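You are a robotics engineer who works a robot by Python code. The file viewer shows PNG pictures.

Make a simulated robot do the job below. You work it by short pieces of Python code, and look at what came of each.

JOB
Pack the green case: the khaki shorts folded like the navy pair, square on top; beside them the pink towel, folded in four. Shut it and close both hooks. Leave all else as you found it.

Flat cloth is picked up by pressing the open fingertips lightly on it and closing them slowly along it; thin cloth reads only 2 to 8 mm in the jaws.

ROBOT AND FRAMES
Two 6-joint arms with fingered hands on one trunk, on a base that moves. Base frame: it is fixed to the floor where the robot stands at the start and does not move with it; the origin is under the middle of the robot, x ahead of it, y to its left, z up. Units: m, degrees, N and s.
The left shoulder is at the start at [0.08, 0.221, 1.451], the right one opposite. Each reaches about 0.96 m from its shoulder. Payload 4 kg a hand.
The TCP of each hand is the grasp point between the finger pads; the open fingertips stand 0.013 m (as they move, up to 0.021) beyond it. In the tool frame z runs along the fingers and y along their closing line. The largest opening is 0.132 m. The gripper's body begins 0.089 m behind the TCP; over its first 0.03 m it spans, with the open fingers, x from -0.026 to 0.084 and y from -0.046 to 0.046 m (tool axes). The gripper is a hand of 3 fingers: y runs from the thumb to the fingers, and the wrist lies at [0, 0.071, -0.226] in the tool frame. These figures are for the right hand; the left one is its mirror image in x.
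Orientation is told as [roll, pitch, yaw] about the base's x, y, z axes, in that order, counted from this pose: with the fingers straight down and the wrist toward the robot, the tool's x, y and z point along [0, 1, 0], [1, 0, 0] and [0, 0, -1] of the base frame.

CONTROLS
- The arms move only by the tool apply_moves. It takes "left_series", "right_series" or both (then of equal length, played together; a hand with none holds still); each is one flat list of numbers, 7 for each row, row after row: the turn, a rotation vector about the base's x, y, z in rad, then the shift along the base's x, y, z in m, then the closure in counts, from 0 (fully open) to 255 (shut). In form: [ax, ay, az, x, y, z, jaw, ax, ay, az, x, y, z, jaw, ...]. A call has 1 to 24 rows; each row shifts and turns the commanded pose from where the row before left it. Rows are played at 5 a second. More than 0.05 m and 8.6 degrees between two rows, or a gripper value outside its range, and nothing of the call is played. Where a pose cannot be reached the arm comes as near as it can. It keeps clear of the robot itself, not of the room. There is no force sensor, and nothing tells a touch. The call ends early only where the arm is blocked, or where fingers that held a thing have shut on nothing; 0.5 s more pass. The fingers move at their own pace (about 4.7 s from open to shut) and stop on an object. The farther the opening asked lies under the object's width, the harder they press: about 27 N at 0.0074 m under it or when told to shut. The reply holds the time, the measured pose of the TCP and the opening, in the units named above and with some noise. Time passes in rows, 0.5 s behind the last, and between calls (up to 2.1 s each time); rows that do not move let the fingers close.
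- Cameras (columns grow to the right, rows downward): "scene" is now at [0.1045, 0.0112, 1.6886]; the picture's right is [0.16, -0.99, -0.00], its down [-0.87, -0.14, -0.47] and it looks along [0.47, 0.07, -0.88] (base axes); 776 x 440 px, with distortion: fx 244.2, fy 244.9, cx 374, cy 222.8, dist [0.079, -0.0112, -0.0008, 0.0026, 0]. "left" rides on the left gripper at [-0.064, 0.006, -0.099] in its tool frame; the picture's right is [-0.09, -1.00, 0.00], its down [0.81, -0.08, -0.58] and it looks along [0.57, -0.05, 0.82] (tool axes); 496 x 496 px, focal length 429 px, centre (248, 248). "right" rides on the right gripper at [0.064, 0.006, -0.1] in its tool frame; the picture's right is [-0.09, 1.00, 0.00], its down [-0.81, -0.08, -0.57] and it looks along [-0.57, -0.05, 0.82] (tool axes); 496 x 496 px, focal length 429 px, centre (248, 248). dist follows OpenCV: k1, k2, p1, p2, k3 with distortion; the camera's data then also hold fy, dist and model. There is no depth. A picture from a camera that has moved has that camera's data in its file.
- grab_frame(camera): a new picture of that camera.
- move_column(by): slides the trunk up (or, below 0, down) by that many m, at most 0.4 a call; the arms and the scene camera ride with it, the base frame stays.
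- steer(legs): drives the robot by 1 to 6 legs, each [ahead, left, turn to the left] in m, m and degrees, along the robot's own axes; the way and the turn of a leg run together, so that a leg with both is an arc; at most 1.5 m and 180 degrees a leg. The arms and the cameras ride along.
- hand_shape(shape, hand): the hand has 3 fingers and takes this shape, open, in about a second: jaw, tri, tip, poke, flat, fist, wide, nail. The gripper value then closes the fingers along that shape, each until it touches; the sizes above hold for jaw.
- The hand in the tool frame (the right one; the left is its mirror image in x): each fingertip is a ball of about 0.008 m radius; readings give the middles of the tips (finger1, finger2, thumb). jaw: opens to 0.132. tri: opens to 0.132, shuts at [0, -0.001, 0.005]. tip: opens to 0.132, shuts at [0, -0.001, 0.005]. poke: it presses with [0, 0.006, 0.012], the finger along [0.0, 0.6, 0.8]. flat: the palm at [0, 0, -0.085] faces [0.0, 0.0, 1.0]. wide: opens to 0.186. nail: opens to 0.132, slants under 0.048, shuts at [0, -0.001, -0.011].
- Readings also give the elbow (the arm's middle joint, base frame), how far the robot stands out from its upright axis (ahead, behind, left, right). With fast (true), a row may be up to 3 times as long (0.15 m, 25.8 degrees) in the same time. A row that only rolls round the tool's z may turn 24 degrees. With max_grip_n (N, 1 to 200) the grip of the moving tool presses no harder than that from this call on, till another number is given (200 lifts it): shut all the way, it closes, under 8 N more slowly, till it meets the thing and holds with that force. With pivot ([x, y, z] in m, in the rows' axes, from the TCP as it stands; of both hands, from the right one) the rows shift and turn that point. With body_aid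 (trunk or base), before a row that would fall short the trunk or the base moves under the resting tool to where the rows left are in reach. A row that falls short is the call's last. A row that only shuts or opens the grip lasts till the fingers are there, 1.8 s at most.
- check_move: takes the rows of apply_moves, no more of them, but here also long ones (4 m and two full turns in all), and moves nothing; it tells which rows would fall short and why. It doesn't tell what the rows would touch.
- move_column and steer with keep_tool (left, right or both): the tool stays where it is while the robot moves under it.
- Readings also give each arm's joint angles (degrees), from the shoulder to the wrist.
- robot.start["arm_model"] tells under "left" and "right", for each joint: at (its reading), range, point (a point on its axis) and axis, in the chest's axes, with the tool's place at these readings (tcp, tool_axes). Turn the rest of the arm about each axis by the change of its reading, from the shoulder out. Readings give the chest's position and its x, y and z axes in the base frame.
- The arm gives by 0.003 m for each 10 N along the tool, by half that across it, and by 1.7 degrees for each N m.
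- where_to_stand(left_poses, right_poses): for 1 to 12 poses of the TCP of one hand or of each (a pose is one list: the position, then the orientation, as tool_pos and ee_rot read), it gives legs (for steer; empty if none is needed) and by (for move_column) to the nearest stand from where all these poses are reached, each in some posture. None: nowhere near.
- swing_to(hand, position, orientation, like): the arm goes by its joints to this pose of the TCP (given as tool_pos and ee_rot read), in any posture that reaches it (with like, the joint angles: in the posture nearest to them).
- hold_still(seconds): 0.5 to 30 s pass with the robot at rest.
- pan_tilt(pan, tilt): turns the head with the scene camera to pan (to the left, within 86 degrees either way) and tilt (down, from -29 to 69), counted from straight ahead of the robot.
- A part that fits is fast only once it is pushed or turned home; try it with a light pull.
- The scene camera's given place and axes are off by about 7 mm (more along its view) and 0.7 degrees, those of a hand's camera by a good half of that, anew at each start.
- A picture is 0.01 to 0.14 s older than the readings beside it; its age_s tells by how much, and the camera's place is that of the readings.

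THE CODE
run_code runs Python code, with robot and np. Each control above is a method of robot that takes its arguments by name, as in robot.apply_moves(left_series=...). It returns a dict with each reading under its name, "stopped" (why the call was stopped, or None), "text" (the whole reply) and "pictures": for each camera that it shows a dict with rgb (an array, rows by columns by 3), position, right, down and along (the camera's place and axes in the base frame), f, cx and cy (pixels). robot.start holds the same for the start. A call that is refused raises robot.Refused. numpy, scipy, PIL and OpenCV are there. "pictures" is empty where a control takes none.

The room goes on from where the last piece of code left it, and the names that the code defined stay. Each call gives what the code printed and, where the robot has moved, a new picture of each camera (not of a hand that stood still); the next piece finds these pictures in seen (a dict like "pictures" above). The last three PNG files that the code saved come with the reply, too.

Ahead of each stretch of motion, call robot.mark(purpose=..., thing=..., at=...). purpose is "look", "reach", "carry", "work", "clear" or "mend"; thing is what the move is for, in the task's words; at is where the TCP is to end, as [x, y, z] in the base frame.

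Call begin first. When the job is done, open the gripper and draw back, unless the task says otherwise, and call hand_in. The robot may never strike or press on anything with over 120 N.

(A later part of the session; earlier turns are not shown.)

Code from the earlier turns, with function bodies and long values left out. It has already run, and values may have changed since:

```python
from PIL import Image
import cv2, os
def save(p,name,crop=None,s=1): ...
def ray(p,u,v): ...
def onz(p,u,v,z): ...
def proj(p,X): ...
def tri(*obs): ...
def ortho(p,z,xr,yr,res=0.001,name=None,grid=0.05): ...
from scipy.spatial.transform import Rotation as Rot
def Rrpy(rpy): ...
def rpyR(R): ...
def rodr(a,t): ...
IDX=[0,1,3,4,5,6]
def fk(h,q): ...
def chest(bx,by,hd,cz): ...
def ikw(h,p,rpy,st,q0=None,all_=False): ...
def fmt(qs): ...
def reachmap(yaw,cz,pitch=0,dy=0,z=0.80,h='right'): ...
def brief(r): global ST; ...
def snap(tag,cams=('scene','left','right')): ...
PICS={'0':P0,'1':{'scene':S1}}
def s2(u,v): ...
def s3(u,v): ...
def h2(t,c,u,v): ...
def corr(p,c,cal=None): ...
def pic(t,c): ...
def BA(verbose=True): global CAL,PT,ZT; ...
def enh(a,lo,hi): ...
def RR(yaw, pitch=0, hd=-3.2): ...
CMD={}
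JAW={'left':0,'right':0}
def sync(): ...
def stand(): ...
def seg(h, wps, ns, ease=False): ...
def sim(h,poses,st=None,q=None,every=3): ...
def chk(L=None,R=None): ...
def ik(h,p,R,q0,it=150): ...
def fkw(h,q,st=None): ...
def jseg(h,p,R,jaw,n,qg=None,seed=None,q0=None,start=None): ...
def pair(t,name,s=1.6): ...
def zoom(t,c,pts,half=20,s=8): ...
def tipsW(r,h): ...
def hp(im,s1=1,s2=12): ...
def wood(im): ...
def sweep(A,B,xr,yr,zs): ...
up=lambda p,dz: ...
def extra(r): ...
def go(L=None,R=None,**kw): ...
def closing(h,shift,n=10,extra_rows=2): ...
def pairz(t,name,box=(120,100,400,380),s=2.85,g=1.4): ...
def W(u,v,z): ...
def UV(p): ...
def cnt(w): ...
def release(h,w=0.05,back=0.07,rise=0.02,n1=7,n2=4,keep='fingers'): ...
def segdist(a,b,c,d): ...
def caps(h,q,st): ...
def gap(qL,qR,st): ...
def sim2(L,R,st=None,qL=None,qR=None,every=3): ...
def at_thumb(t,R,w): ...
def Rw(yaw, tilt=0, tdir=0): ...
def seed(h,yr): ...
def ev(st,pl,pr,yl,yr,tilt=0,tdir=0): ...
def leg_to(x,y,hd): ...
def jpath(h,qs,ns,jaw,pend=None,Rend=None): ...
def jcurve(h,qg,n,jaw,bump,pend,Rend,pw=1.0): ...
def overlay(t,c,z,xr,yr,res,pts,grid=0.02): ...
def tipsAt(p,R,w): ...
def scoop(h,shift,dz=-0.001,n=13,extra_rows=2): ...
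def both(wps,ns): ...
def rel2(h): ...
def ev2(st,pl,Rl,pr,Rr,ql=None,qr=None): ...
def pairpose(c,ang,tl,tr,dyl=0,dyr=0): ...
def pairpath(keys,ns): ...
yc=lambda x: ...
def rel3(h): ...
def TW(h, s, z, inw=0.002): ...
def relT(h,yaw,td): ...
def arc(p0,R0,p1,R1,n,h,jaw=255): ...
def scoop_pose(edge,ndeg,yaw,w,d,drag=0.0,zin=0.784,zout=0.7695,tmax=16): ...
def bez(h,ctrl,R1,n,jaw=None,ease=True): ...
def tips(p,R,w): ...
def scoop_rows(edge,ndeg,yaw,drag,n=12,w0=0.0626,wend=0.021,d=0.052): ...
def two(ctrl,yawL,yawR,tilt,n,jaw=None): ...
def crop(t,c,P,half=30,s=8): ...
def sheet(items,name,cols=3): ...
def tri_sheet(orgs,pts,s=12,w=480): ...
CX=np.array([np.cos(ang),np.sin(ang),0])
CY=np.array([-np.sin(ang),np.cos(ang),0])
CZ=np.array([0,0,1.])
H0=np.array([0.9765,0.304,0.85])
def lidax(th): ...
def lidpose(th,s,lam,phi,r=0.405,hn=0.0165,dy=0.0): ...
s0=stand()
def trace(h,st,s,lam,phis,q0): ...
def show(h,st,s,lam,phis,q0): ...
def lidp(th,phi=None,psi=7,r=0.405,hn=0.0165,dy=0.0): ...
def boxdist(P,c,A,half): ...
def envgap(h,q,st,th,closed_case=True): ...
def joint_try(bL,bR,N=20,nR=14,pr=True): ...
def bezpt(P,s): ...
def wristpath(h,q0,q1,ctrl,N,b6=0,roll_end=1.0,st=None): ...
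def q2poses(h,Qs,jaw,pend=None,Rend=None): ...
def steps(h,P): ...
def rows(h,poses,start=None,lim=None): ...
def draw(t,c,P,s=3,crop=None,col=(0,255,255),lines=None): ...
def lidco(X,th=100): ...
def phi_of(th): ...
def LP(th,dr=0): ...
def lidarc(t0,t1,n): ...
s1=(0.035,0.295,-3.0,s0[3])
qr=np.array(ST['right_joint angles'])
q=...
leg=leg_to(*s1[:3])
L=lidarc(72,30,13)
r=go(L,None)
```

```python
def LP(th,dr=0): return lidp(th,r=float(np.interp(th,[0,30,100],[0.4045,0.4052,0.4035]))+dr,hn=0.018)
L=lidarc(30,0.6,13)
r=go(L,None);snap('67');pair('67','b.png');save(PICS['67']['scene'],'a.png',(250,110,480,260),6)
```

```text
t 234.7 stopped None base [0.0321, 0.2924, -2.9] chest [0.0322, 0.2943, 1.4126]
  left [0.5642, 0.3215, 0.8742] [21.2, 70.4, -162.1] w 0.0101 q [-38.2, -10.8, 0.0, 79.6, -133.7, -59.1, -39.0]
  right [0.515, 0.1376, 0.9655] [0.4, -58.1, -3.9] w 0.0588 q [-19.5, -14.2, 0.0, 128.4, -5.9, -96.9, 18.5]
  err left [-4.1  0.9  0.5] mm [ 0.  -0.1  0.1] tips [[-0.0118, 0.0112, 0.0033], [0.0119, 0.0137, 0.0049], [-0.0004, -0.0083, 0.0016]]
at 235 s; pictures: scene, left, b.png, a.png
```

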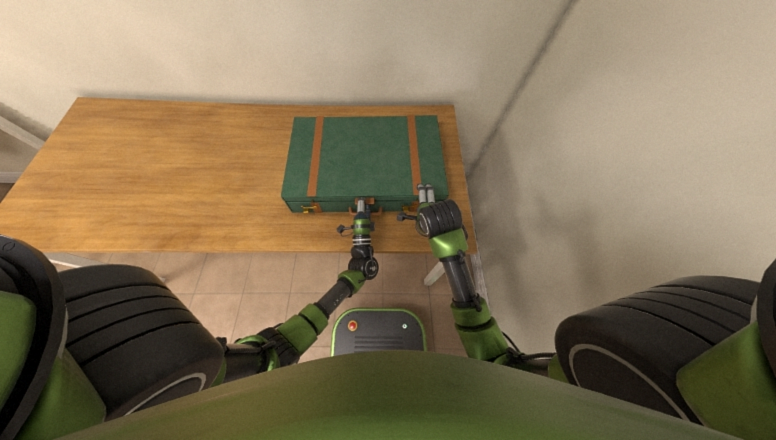

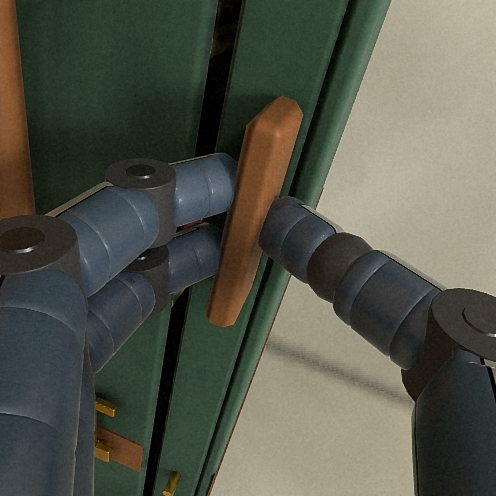

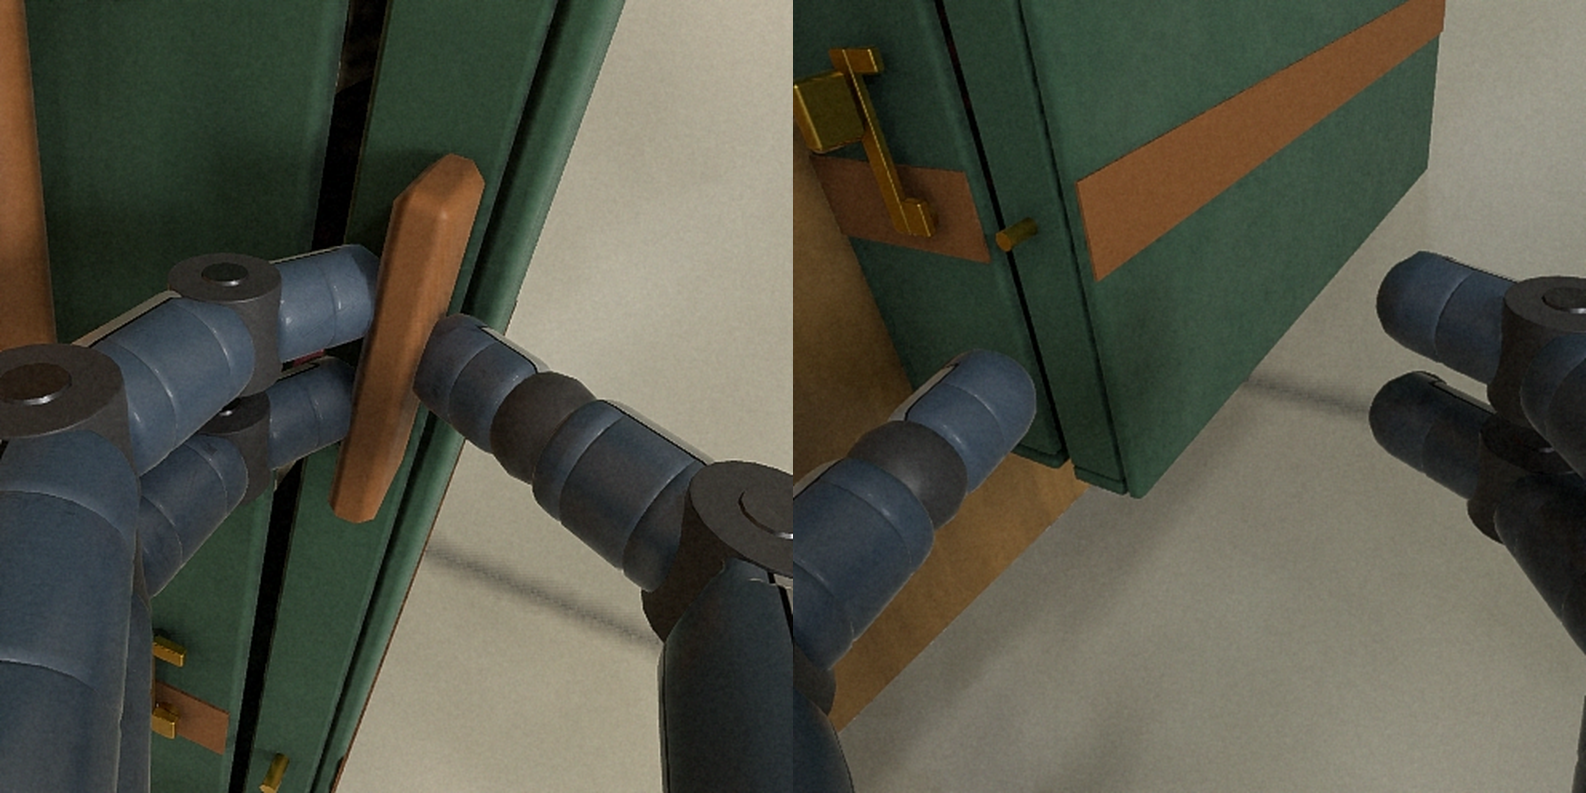

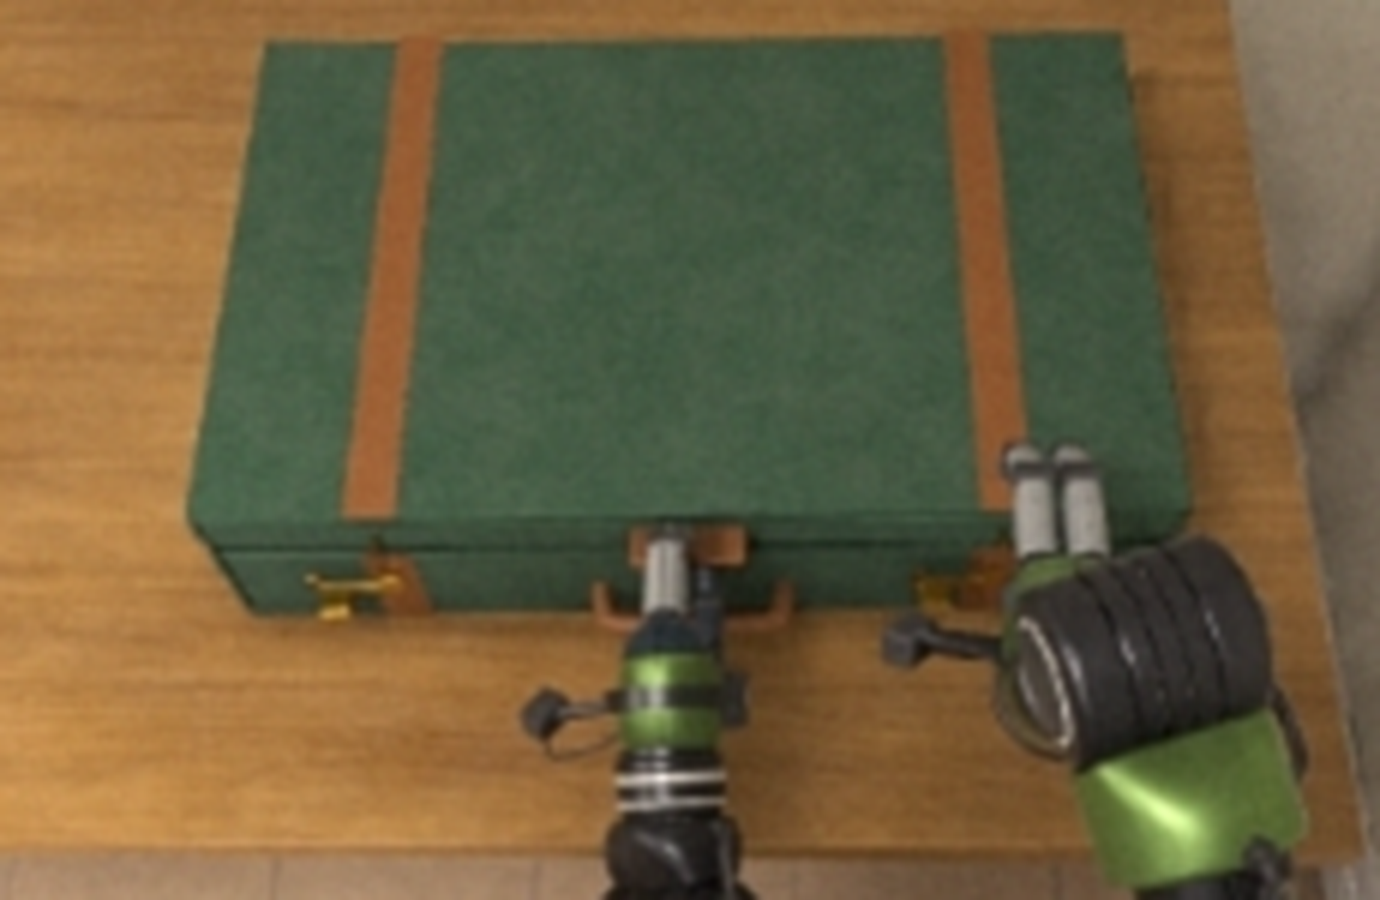

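```python
def zoom(t,c,box,s=7):
    p=pic(t,c);x0,y0,x1,y1=box
    im=np.array(Image.fromarray(p['rgb']).crop(box).resize(((x1-x0)*s,(y1-y0)*s),Image.BICUBIC))
    im=np.clip(255*(im/255.)**0.75,0,255).astype(np.uint8)
    for k in range(x1-x0):
        if (x0+k)%10==0: cv2.line(im,(k*s+s//2,0),(k*s+s//2,8),(0,255,255),1);cv2.putText(im,str(x0+k),(k*s-10,20),0,0.4,(0,255,255),1)
    for k in range(y1-y0):
        if (y0+k)%10==0: cv2.line(im,(0,k*s+s//2),(8,k*s+s//2),(0,255,255),1);cv2.putText(im,str(y0+k),(10,k*s+8),0,0.4,(0,255,255),1)
    return im
Image.fromarray(zoom('67','right',(0,15,170,175),7)).save('a.png')
Image.fromarray(zoom('67','left',(80,380,200,496),8)).save('b.png')
Image.fromarray(zoom('67','scene',(290,195,330,220),28)).save('c.png')
```

```text
at 235 s; pictures: a.png, b.png, c.png
```

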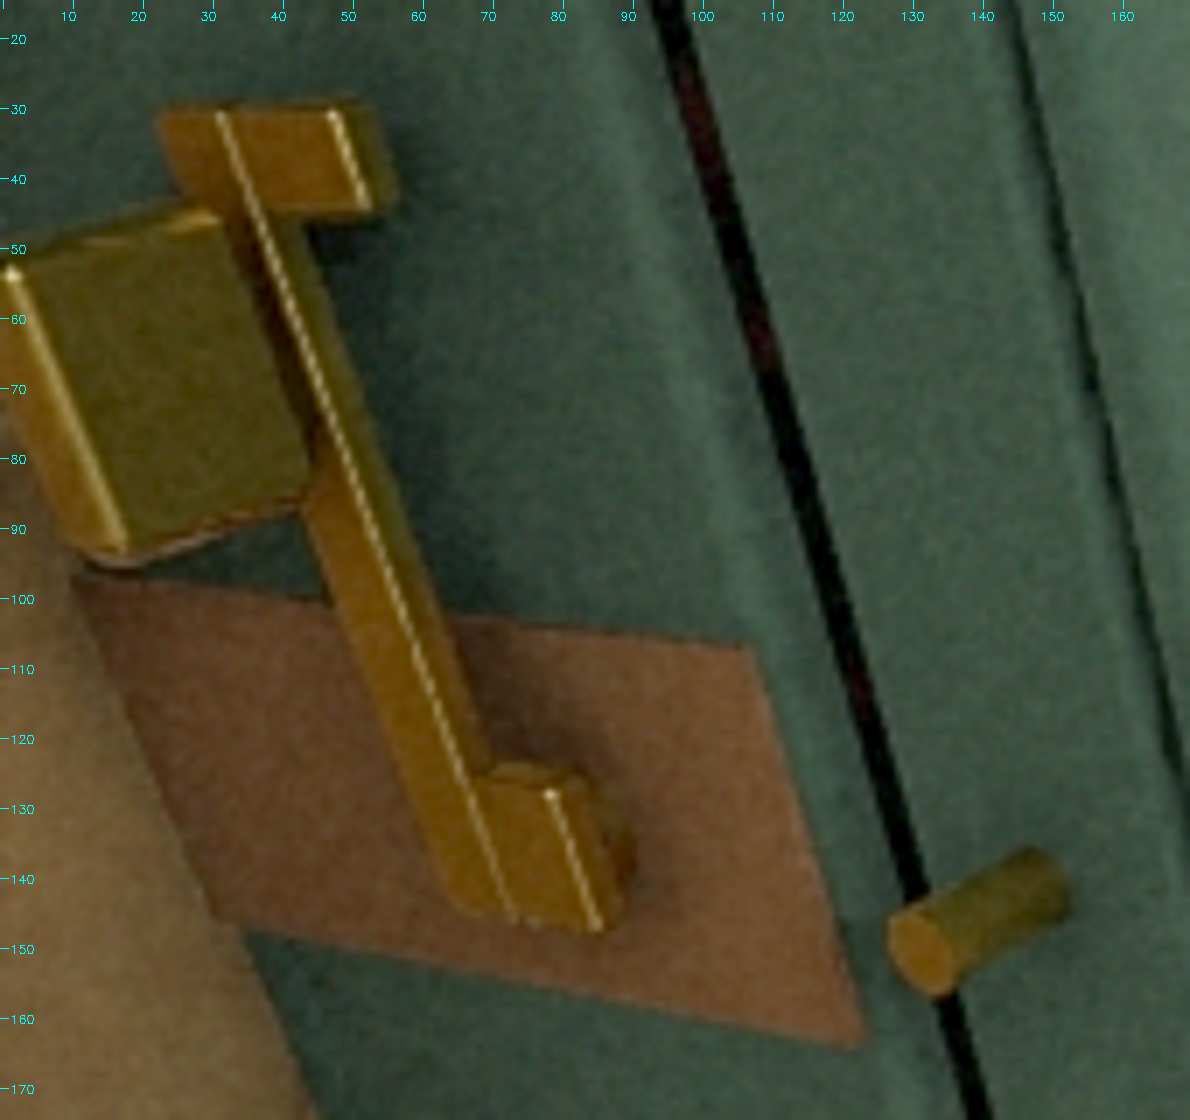

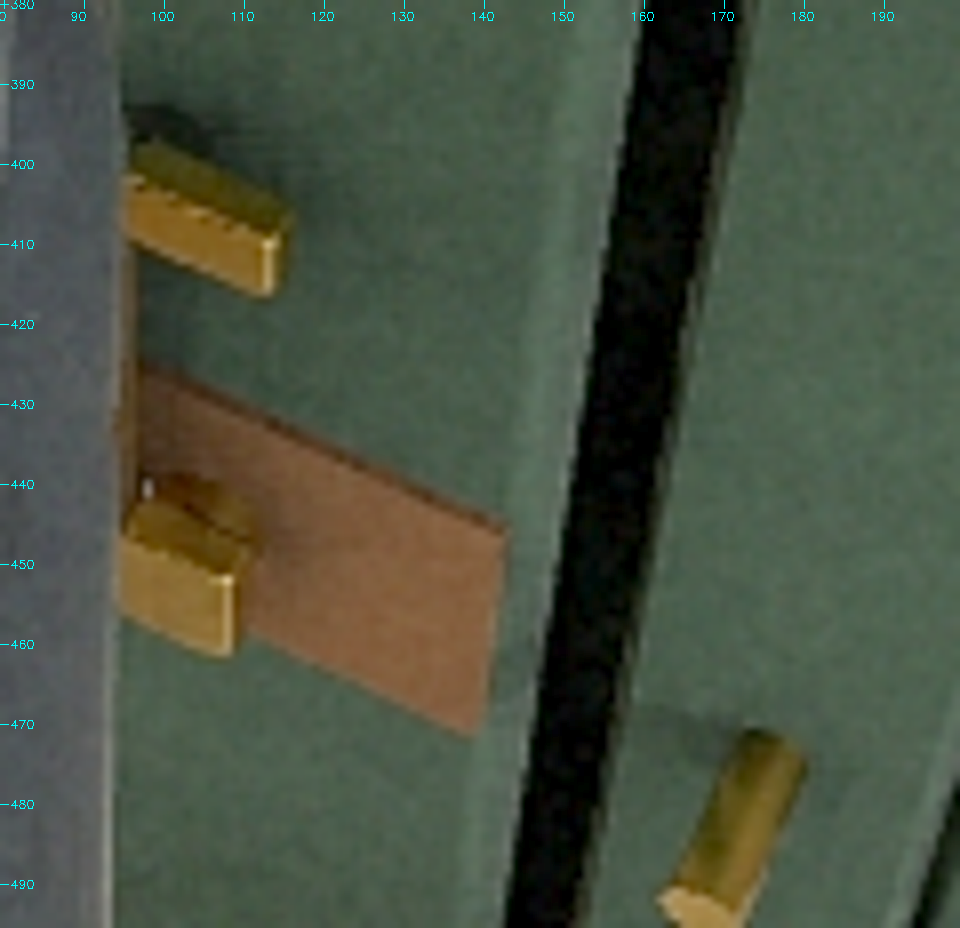

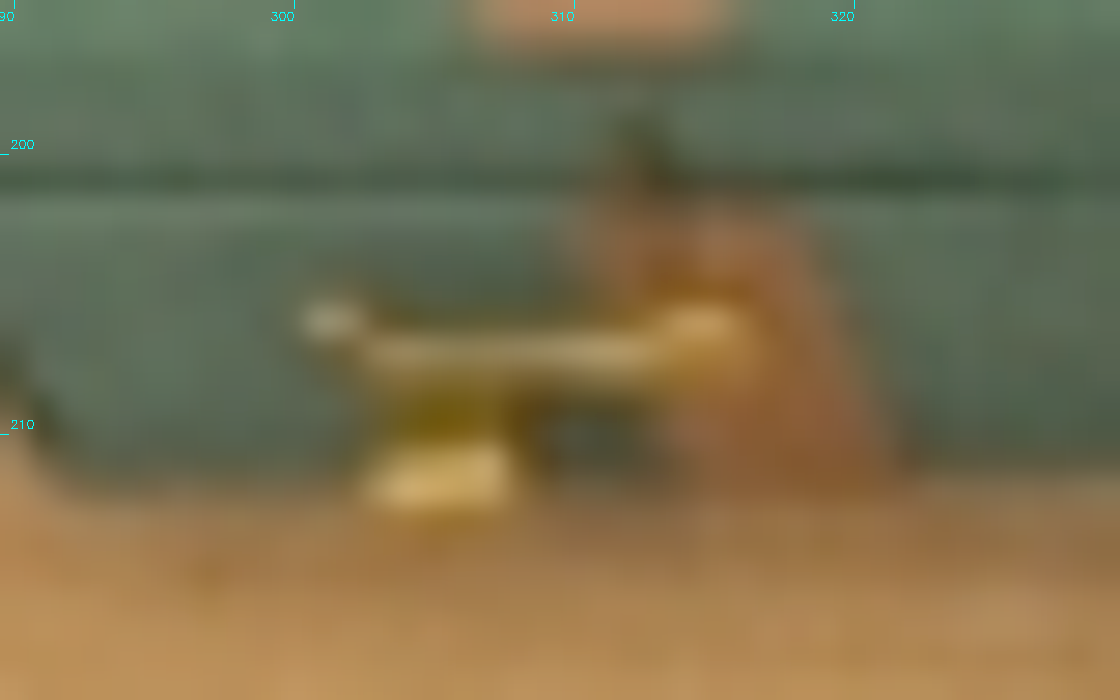

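```python
pl,pr,ps=pic('67','left'),pic('67','right'),pic('67','scene')
ur=lambda X,Y:(pr,X/7-0.5,15+Y/7-0.5);ul=lambda X,Y:(pl,80+X/8-0.5,380+Y/8-0.5)
def cc(X):
    d=np.array(X)-H0;return np.round([d@CX,d@CY,X[2]],4)
pairs={'tooth tip outer end':((333,113),(270,238)),'tooth tip inner':((366,210),(266,297)),'boss top left':((552,795),(227,580)),'boss top right':((600,930),(227,655)),'strap top left':((752,650),(505,532)),'strap top right':((863,1050),(476,738)),'pin end':((922,950),(700,912)),'pin base':((1040,880),(772,755))}
for k,(a,b) in pairs.items():
    X,e=tri(ur(*a),ul(*b));print(k,X,cc(X),e)
```

```text
tooth tip outer end [0.571 0.178 0.827] [-0.4   -0.142  0.827] [0.0003, 0.0003]
tooth tip inner [0.571 0.172 0.827] [-0.4   -0.148  0.827] [0.0001, 0.0001]
boss top left [0.57  0.132 0.825] [-0.4   -0.188  0.825] [0.0002, 0.0002]
boss top right [0.569 0.122 0.825] [-0.4   -0.198  0.825] [0.0002, 0.0002]
strap top left [0.577 0.142 0.843] [-0.393 -0.178  0.843] [0.0, 0.0]
strap top right [0.575 0.112 0.843] [-0.394 -0.208  0.843] [0.0001, 0.0001]
pin end [0.565 0.127 0.865] [-0.404 -0.193  0.865] [0.0001, 0.0001]
pin base [0.577 0.127 0.865] [-0.392 -0.193  0.865] [0.0, 0.0]
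at 235 s; pictures: none, as the robot has not moved
```

```python
def onx(p,u,v,cx):
    o,d=ray(p,u,v);t=(cx-(o-H0)@CX)/(d@CX);return o+t*d
for k,P in {'arm end low':(160,113),'arm end up':(220,113),'arm piv low':(468,912),'arm piv up':(513,922),'tab root up L':(220,215),'tab root up R':(315,480),'tab root low R':(300,512)}.items():
    print(k,cc(onx(*ur(*P),-0.400)))
# tab top face plane
for z in (0.8135,0.815,0.8165):
    print(z,[cc(onz(*ur(*P),z)).tolist() for P in ((12,273),(125,553),(315,480),(220,215))])
print('tab outer low',[cc(onx(*ur(72,545),c)).tolist() for c in (-0.416,-0.418,-0.42)])
us=lambda X,Y:(ps,290+X/28-0.5,195+Y/28-0.5)
print('left: boss',cc(onx(*us(700,330),-0.400)),'tooth',cc(onx(*us(335,320),-0.400)),'tab end',cc(onx(*us(440,480),-0.418)),'pin',cc(onx(*us(635,150),-0.396)))
print('right side in the scene',proj(ps,np.array([H0+CX*-0.4+CY*-0.193+CZ*(0.82-0.85),H0+CX*-0.4+CY*0.193+CZ*(0.82-0.85)])))
p2=pic('2','right')
for z in (0.815,):print('pic2 left tab',[cc(onz(p2,a/2,b/2,z)).tolist() for a,b in ((189,425),(203,483),(238,423),(246,483))])
p40=pic('40','right');print('pic40 right tab',[cc(onz(p40,a/2,b/2,0.815)).tolist() for a,b in ((200,842),(220,876),(244,820),(260,858))])
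Image.fromarray(zoom('67','scene',(395,195,435,220),28)).save('c.png')
```

```text
arm end low [-0.4   -0.142  0.808]
arm end up [-0.4   -0.142  0.814]
arm piv low [-0.4   -0.199  0.809]
arm piv up [-0.4   -0.199  0.814]
tab root up L [-0.4   -0.148  0.81 ]
tab root up R [-0.4   -0.166  0.81 ]
tab root low R [-0.4   -0.169  0.806]
0.8135 [[-0.4177, -0.1482, 0.8135], [-0.4178, -0.1657, 0.8135], [-0.4023, -0.1653, 0.8135], [-0.4021, -0.148, 0.8135]]
0.815 [[-0.4185, -0.148, 0.815], [-0.4186, -0.1654, 0.815], [-0.4033, -0.1649, 0.815], [-0.4031, -0.1478, 0.815]]
0.8165 [[-0.4193, -0.1477, 0.8165], [-0.4195, -0.1651, 0.8165], [-0.4042, -0.1646, 0.8165], [-0.404, -0.1476, 0.8165]]
tab outer low [[-0.416, -0.1663, 0.8041], [-0.418, -0.1655, 0.8078], [-0.42, -0.1647, 0.8115]]
left: boss [-0.4    0.189  0.83 ] tooth [-0.4    0.237  0.833] tab end [-0.418  0.224  0.821] pin [-0.396  0.188  0.871]
right side in the scene [[415.681 206.526]
 [314.045 207.529]]
pic2 left tab [[-0.4172, 0.2339, 0.815], [-0.4178, 0.2137, 0.815], [-0.4029, 0.234, 0.815], [-0.4048, 0.2132, 0.815]]
pic40 right tab [[-0.4173, -0.1447, 0.815], [-0.4185, -0.1647, 0.815], [-0.4013, -0.1441, 0.815], [-0.4038, -0.1653, 0.815]]
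at 235 s; pictures: c.png
```

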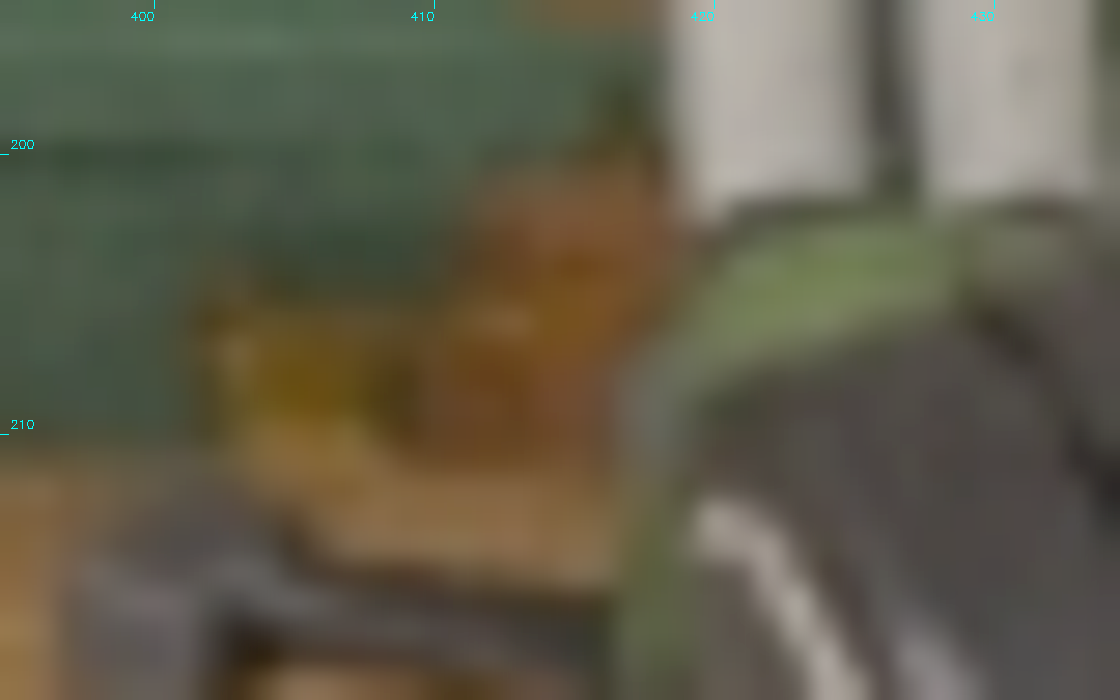

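```python
save(PICS['0']['right'],'a.png',None,2);save(PICS['0']['scene'],'b.png',None,2)
# camera in the tool frame (right hand)
def tool_ray(hand,u,v):
    sx=1 if hand=='right' else -1
    o=np.array([0.064*sx,0.006,-0.1]);r_=np.array([-0.09,1.0*sx,0]);d_=np.array([-0.81*sx,-0.08,-0.575]);a_=np.array([-0.57*sx,-0.05,0.82])
    return o,a_+r_*(u-248)/429+d_*(v-248)/429
def ontool(hand,u,v,x):
    o,d=tool_ray(hand,u,v);return (o+d*(x-o[0])/d[0]).round(4)
print('w .0588 left: finger tip',ontool('left',125,172,-0.012),'disc1',ontool('left',37,168,-0.023))
print('w .0588 right: thumb tip',ontool('right',123,250,0),'thumb ball joint',ontool('right',72,298,0),'finger tip',ontool('right',394,187,0.012),'disc',ontool('right',487,188,0.023))
print('w .0416 left: tip',ontool('left',152,173,-0.012),'disc1',ontool('left',70,170,-0.023),'thumb',ontool('left',354,228,0),ontool('left',405,273,0))
print('w .012 left: tip',ontool('left',218,182,-0.012),'disc1',ontool('left',143,174,-0.023),'disc2',ontool('left',23,240,-0.023),'thumb',ontool('left',297,226,0),ontool('left',346,267,0),'disc',ontool('left',487,322,-0.012))
```

```text
w .0588 left: finger tip [-0.012  0.035  0.006] disc1 [-0.023  0.046 -0.018]
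w .0588 right: thumb tip [ 0.    -0.034 -0.004] thumb ball joint [ 0.    -0.042 -0.023] finger tip [ 0.012  0.038 -0.003] disc [ 0.023  0.048 -0.027]
w .0416 left: tip [-0.012  0.028  0.007] disc1 [-0.023  0.04  -0.018] thumb [ 0.    -0.031  0.006] [ 0.    -0.04  -0.014]
w .012 left: tip [-0.012  0.01   0.005] disc1 [-0.023  0.025 -0.017] disc2 [-0.023  0.038 -0.043] thumb [ 0.    -0.014  0.005] [ 0.    -0.025 -0.013] disc [-0.012 -0.043 -0.043]
at 235 s; pictures: a.png, b.png
```

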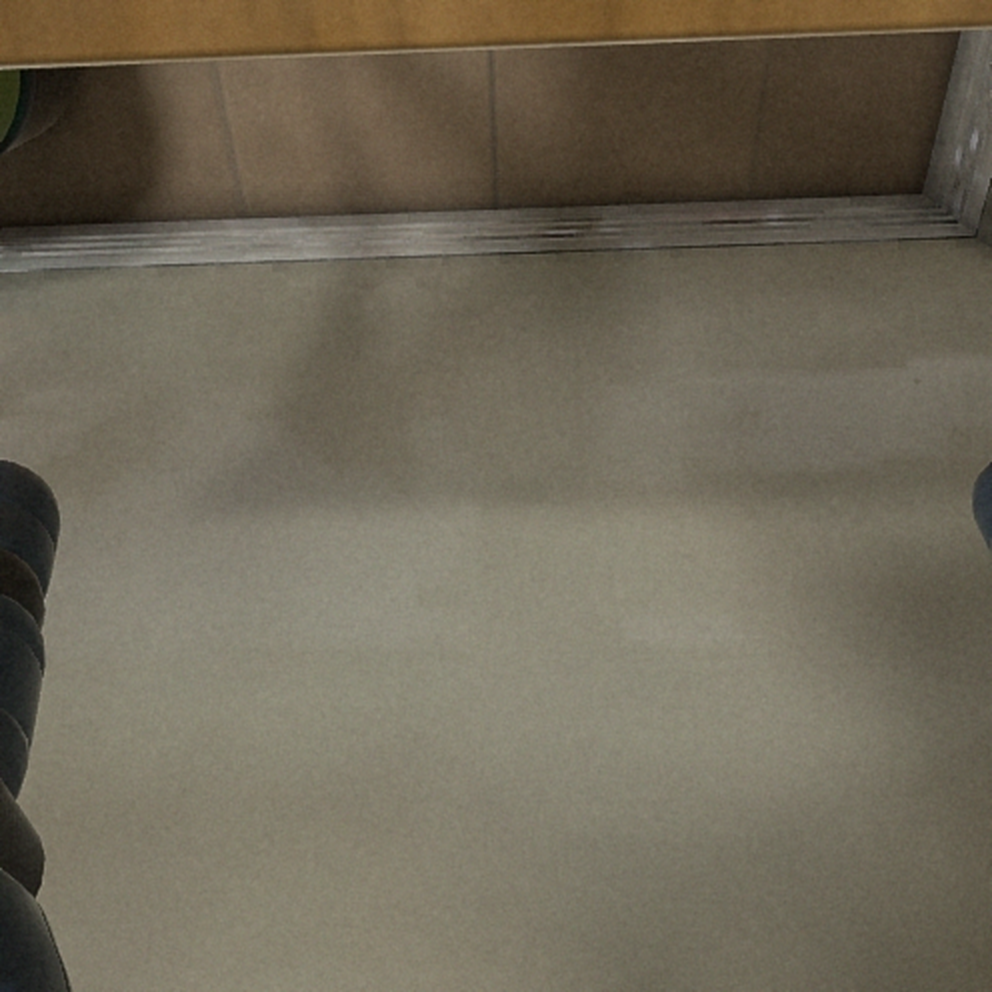

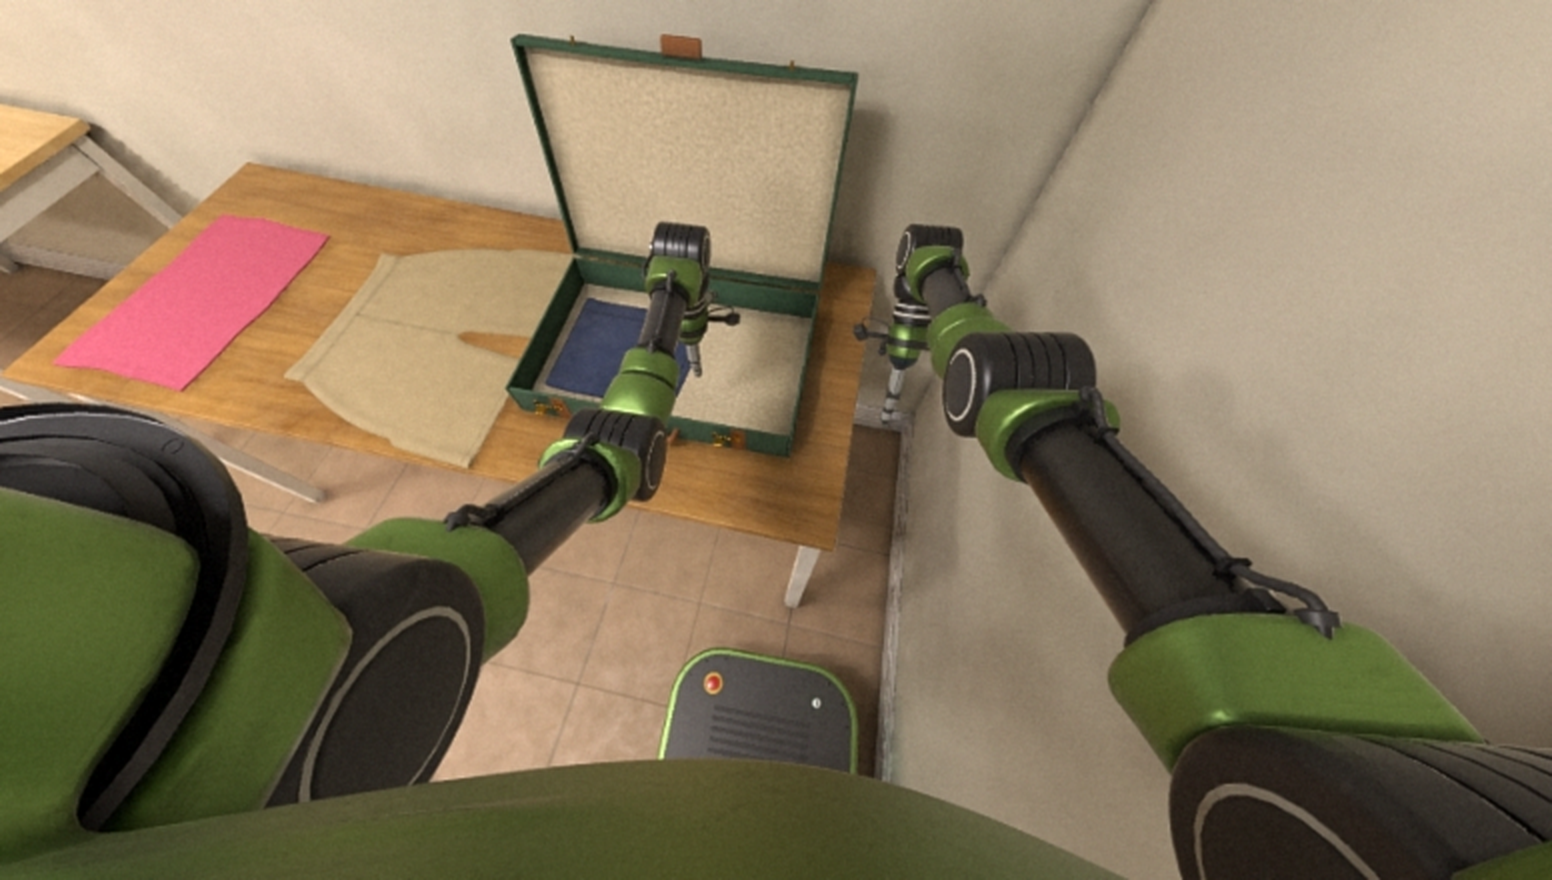

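```python
def W(cx,cy,z): return np.array([H0[0],H0[1],0])+CX*cx+CY*cy+CZ*z
PIV={'right':(-0.193,0.819),'left':(0.187,0.819)}
def ball(which,al,et=-0.0195,r=0.037,cx=-0.411):
    a=np.radians(al);cy,z=PIV[which]
    return W(cx,cy+r*np.cos(a)-et*np.sin(a),z+r*np.sin(a)+et*np.cos(a))
def Rhook(hand,pitch=70,yaw=0):
    hd=-2.3+yaw
    return Rw(hd if hand=='right' else hd-180,pitch,hd)
WO=0.11
TIP={'right':np.array([0,-(WO/2+0.009),0.004]),'left':np.array([0.012,WO/2+0.008,0.005])}
s1=stand();qL=np.array(ST['left_joint angles']);qR=np.array(ST['right_joint angles'])
for hand,which,yaws in (('right','right',(0,10)),('right','left',(0,15)),('left','left',(0,15,25,35))):
  for yaw in yaws:
    for pitch in (62,70):
        Rm=Rhook(hand,pitch,yaw);out=[];q=qL if hand=='left' else qR
        for al in (-10,45,90):
            p=ball(which,al)-Rm@TIP[hand];q,e=ikw(hand,p,Rm,s1,q);out.append((q[IDX].round().astype(int).tolist(),round(float(e),3)))
        print(hand,which,yaw,pitch,out)
print(Rhook('left')[:,0])
```

```text
right right 0 62 [([-20, -8, 102, -8, -73, 21], 0.0), ([-21, -7, 108, -8, -80, 21], 0.0), ([-18, -8, 112, -6, -84, 17], 0.0)]
right right 0 70 [([-22, -12, 102, -12, -63, 25], 0.0), ([-23, -12, 108, -12, -69, 24], 0.0), ([-20, -13, 113, -10, -72, 20], 0.0)]
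right right 10 62 [([-16, -9, 103, -2, -72, 6], 0.0), ([-17, -8, 109, -3, -79, 7], 0.0), ([-14, -9, 113, -1, -83, 3], 0.0)]
right right 10 70 [([-17, -13, 103, -4, -60, 7], 0.0), ([-18, -13, 109, -4, -67, 8], 0.0), ([-14, -14, 114, -2, -71, 4], 0.0)]
right left 0 62 [([-58, 37, 40, -20, -66, 64], 0.0), ([-59, 36, 48, -19, -73, 62], 0.0), ([-57, 31, 60, -19, -80, 58], 0.0)]
right left 0 70 [([-61, 35, 40, -29, -62, 71], 0.0), ([-61, 33, 49, -28, -69, 67], 0.0), ([-60, 29, 61, -26, -75, 63], 0.0)]
right left 15 62 [([-56, 30, 52, -15, -66, 45], 0.0), ([-56, 30, 59, -15, -72, 43], 0.0), ([-55, 26, 69, -14, -78, 40], 0.0)]
right left 15 70 [([-58, 26, 54, -23, -60, 50], 0.0), ([-58, 26, 62, -22, -66, 48], 0.0), ([-57, 22, 71, -20, -71, 44], 0.0)]
left left 0 62 [([7, -16, 88, -164, -30, 4], 0.114), ([7, -18, 97, -164, -23, 3], 0.11), ([5, -20, 102, -164, -19, -1], 0.088)]
left left 0 70 [([9, -16, 81, -164, -45, 6], 0.125), ([9, -18, 91, -164, -38, 7], 0.127), ([6, -20, 97, -164, -33, 3], 0.105)]
left left 15 62 [([2, -16, 88, -156, -33, -23], 0.0), ([4, -18, 96, -154, -27, -26], 0.0), ([-1, -20, 101, -141, -26, -39], 0.0)]
left left 15 70 [([2, -16, 82, -162, -46, -18], 0.0), ([4, -18, 91, -162, -39, -18], 0.0), ([-2, -20, 96, -153, -37, -28], 0.0)]
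left left 25 62 [([-5, -15, 86, -132, -43, -46], 0.0), ([-4, -17, 95, -128, -38, -52], 0.0), ([-8, -18, 100, -120, -39, -61], 0.0)]
left left 25 70 [([-7, -14, 80, -141, -54, -38], 0.0), ([-5, -17, 90, -140, -48, -41], 0.0), ([-10, -18, 95, -133, -48, -50], 0.0)]
left left 35 62 [([-12, -12, 84, -119, -55, -58], 0.0), ([-10, -14, 93, -116, -51, -65], 0.0), ([-14, -14, 97, -111, -53, -72], 0.0)]
left left 35 70 [([-14, -11, 77, -128, -65, -50], 0.0), ([-12, -13, 87, -126, -59, -56], 0.0), ([-16, -14, 92, -122, -60, -62], 0.0)]
[-0.04  -0.999 -0.   ]
at 235 s; pictures: none, as the robot has not moved
```

```python
p,Rm=CMD['left']
L=seg('left',[(p+[-0.003,0,-0.0075],None,None)],[3])
robot.mark(purpose='work',thing='lid of the green case',at=L[-1][0].round(3).tolist())
r=go(L,None);snap('68');pair('68','b.png')
pr=pic('68','right');Image.fromarray(zoom('68','right',(0,15,170,175),7)).save('a.png')
```

```text
t 235.6 stopped None base [0.0321, 0.2923, -2.9] chest [0.033, 0.2942, 1.4127]
  left [0.5634, 0.3214, 0.8673] [21.3, 70.5, -162.0] w 0.0101 q [-38.4, -10.4, 0.0, 77.9, -134.1, -60.3, -38.1]
  right [0.5155, 0.1375, 0.9653] [0.4, -58.0, -3.9] w 0.0588 q [-19.5, -14.2, 0.0, 128.4, -5.9, -96.9, 18.5]
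  err left [-1.9  0.8  1.1] mm [ 0.  -0.2  0.1] tips [[-0.0118, 0.0112, 0.0033], [0.0123, 0.0135, 0.0056], [0.0007, -0.0105, 0.0018]]
at 236 s; pictures: scene, left, b.png, a.png
```

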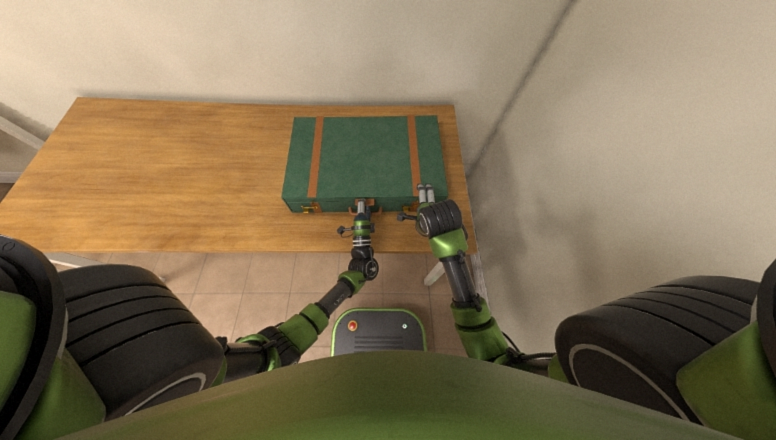

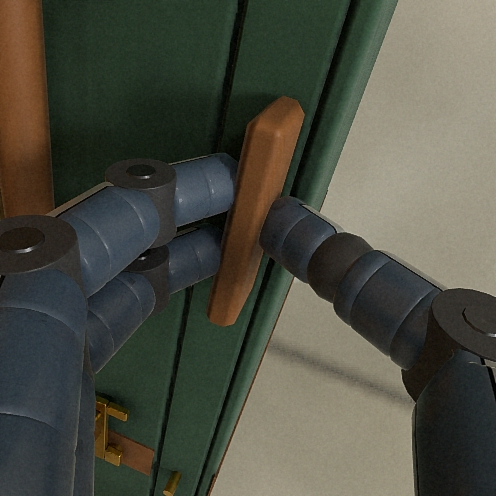

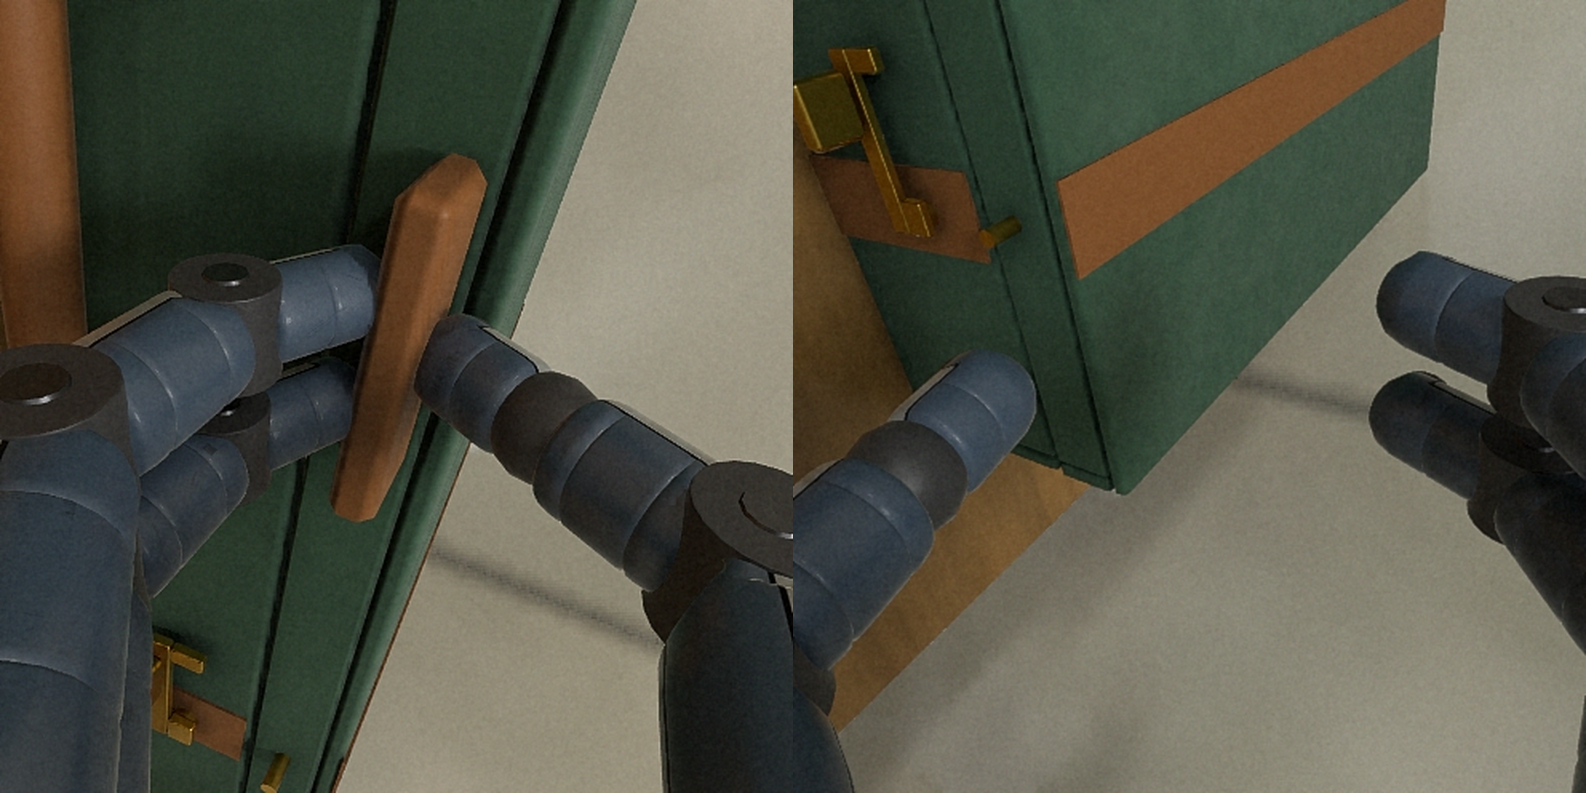

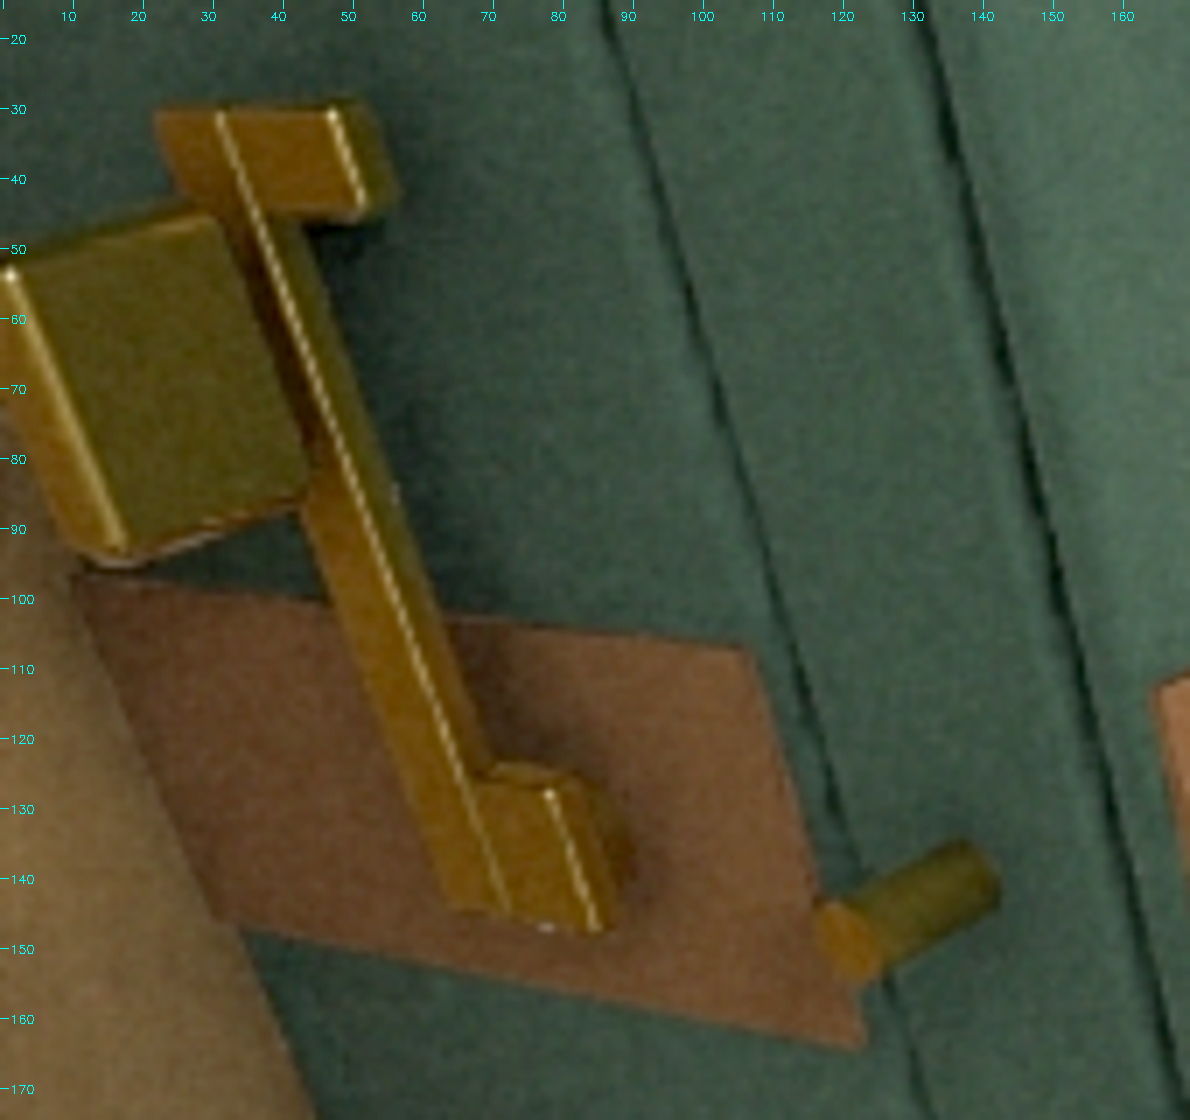

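```python
print('pin',cc(onx(pic('68','right'),848/7-0.5,15+943/7-0.5,-0.404)))
RH={'right':Rhook('right',70,3),'left':Rhook('left',68,20)}
def hookpose(h,al,**k): return ball(h,al,**k)-RH[h]@TIP[h]
preL=hookpose('left',-10,cx=-0.446);preR=hookpose('right',-10,cx=-0.446)
p,Rm=CMD['left'];jo=cnt(WO);back=-Rm[:,2]
L=seg('left',[(p+[0.001,0,0.001],None,(cnt(0.028),))],[4])
sv=(dict(CMD),dict(JAW));CMD['left']=L[-1][:2];JAW['left']=cnt(0.028)
L2=bez('left',[p+back*0.10,preL+[-0.045,-0.06,0.015],preL],RH['left'],17)
L2=[(a,b,cnt(0.028)+(jo-cnt(0.028))*np.clip((i-1)/14,0,1)) for i,(a,b,_) in enumerate(L2)]
CMD.update(sv[0]);JAW.update(sv[1]);L=L+L2
R=seg('right',[(None,None,None)],[7])+bez('right',[CMD['right'][0]+[-0.01,0,-0.06],preR+[-0.03,0,0.01],preR],RH['right'],14,jo)
for a,b in zip(L,R):
    w=0.132*(1-a[2]/255);print([cc(t).round(3).tolist() for t in tips(a[0],a[1],w)[::2]],'|',[cc(t).round(3).tolist() for t in tips(b[0],b[1],0.132*(1-b[2]/255))[::2]])
sim2(L,R,every=3)
```

```text
pin [-0.404 -0.193  0.858]
[[-0.414, -0.015, 0.846], [-0.4, 0.003, 0.887]] | [[-0.43, -0.174, 0.994], [-0.47, -0.185, 0.931]]
[[-0.413, -0.015, 0.846], [-0.4, 0.003, 0.887]] | [[-0.43, -0.174, 0.994], [-0.47, -0.185, 0.931]]
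[[-0.413, -0.015, 0.846], [-0.4, 0.003, 0.887]] | [[-0.43, -0.174, 0.994], [-0.47, -0.185, 0.931]]
[[-0.413, -0.015, 0.846], [-0.4, 0.003, 0.888]] | [[-0.43, -0.174, 0.994], [-0.47, -0.185, 0.931]]
[[-0.422, -0.014, 0.849], [-0.409, 0.004, 0.89]] | [[-0.43, -0.174, 0.994], [-0.47, -0.185, 0.931]]
[[-0.432, -0.011, 0.852], [-0.419, 0.006, 0.893]] | [[-0.43, -0.174, 0.994], [-0.47, -0.185, 0.931]]
[[-0.444, -0.006, 0.852], [-0.429, 0.012, 0.899]] | [[-0.43, -0.174, 0.994], [-0.47, -0.185, 0.931]]
[[-0.455, 0.002, 0.852], [-0.438, 0.021, 0.904]] | [[-0.43, -0.174, 0.988], [-0.472, -0.185, 0.922]]
[[-0.464, 0.014, 0.85], [-0.446, 0.033, 0.908]] | [[-0.431, -0.173, 0.981], [-0.474, -0.184, 0.91]]
[[-0.472, 0.03, 0.848], [-0.452, 0.05, 0.912]] | [[-0.431, -0.172, 0.972], [-0.476, -0.183, 0.898]]
[[-0.477, 0.048, 0.845], [-0.455, 0.069, 0.914]] | [[-0.432, -0.17, 0.962], [-0.477, -0.182, 0.884]]
[[-0.48, 0.07, 0.841], [-0.456, 0.091, 0.915]] | [[-0.432, -0.168, 0.952], [-0.477, -0.179, 0.87]]
[[-0.48, 0.093, 0.835], [-0.454, 0.115, 0.915]] | [[-0.431, -0.164, 0.943], [-0.476, -0.176, 0.856]]
[[-0.478, 0.116, 0.83], [-0.451, 0.139, 0.915]] | [[-0.43, -0.161, 0.934], [-0.474, -0.173, 0.844]]
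[[-0.475, 0.139, 0.823], [-0.445, 0.162, 0.914]] | [[-0.427, -0.157, 0.927], [-0.472, -0.17, 0.832]]
[[-0.47, 0.159, 0.817], [-0.438, 0.184, 0.914]] | [[-0.424, -0.153, 0.921], [-0.468, -0.166, 0.822]]
[[-0.465, 0.178, 0.811], [-0.431, 0.202, 0.913]] | [[-0.42, -0.15, 0.916], [-0.464, -0.164, 0.813]]
[[-0.459, 0.193, 0.805], [-0.424, 0.218, 0.912]] | [[-0.415, -0.148, 0.914], [-0.459, -0.162, 0.806]]
[[-0.454, 0.204, 0.8], [-0.417, 0.231, 0.913]] | [[-0.41, -0.147, 0.912], [-0.454, -0.161, 0.801]]
[[-0.45, 0.213, 0.795], [-0.41, 0.241, 0.913]] | [[-0.406, -0.146, 0.912], [-0.45, -0.16, 0.797]]
[[-0.446, 0.22, 0.793], [-0.406, 0.247, 0.912]] | [[-0.402, -0.146, 0.912], [-0.446, -0.16, 0.793]]
0 L [ -38  -11   79 -134  -60  -38]  R [-20 -14 129  -6 -97  19]  0.11 ('flange', 'cam')
3 L [ -38  -11   79 -134  -59  -38]  R [-20 -14 129  -6 -97  19]  0.11 ('flange', 'cam')
6 L [ -43  -15   84 -128  -63  -45]  R [-20 -14 129  -6 -97  19]  0.107 ('flange', 'cam')
9 L [ -43  -20   90 -125  -65  -50]  R [-20 -17 126  -7 -89  19]  0.111 ('flange', 'cam')
12 L [ -34  -24   92 -129  -61  -47]  R [-22 -19 120  -8 -79  21]  0.143 ('flange', 'cam')
15 L [ -17  -24   91 -139  -53  -37]  R [-24 -19 113 -10 -70  23]  0.174 ('wrist', 'cam')
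18 L [  -6  -22   88 -147  -49  -31]  R [-24 -18 108 -11 -64  23]  0.188 ('wrist', 'cam')
20 L [  -3  -20   86 -149  -48  -30]  R [-23 -17 106 -11 -61  23]  0.193 ('wrist', 'cam')
worst gap (np.float64(0.105), 'flange', 'cam', 7)
at 236 s; pictures: none, as the robot has not moved
```

```python
L=[(a+np.array([-0.006,0,0])*(min((i+1)/3,1) if i<4 else max(0,1-(i-3)/4)),b,c) for i,(a,b,c) in enumerate(L)]
robot.mark(purpose='reach',thing='hooks of the green case',at=preL.round(3).tolist())
r=go(L,R);snap('69');pair('69','b.png');save(PICS['69']['scene'],'a.png',(250,110,480,260),6)
```

```text
t 241.2 stopped None base [0.0321, 0.2923, -2.9] chest [0.0324, 0.2938, 1.4126]
  left [0.5539, 0.5592, 0.8535] [0.3, 67.9, -162.3] w 0.1113 q [-2.9, -19.7, 0.0, 85.7, -149.3, -47.8, -29.3]
  right [0.5417, 0.1621, 0.8552] [0.3, -70.1, 0.4] w 0.1109 q [-22.7, -16.8, 0.0, 105.8, -10.7, -60.7, 21.9]
  err left [-0.2  0.2 -0.2] mm [-0.1  0.1 -0.3] tips [[-0.0114, 0.0627, 0.0059], [0.0119, 0.0618, 0.0058], [0.0012, -0.064, 0.004]]
  err right [-0.9 -0.2  0.3] mm [ 0.1 -0.1 -0. ] tips [[0.0124, 0.0627, 0.0058], [-0.0121, 0.0633, 0.0045], [0.0004, -0.0638, 0.0044]]
at 241 s; pictures: scene, right, left, b.png, a.png
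```

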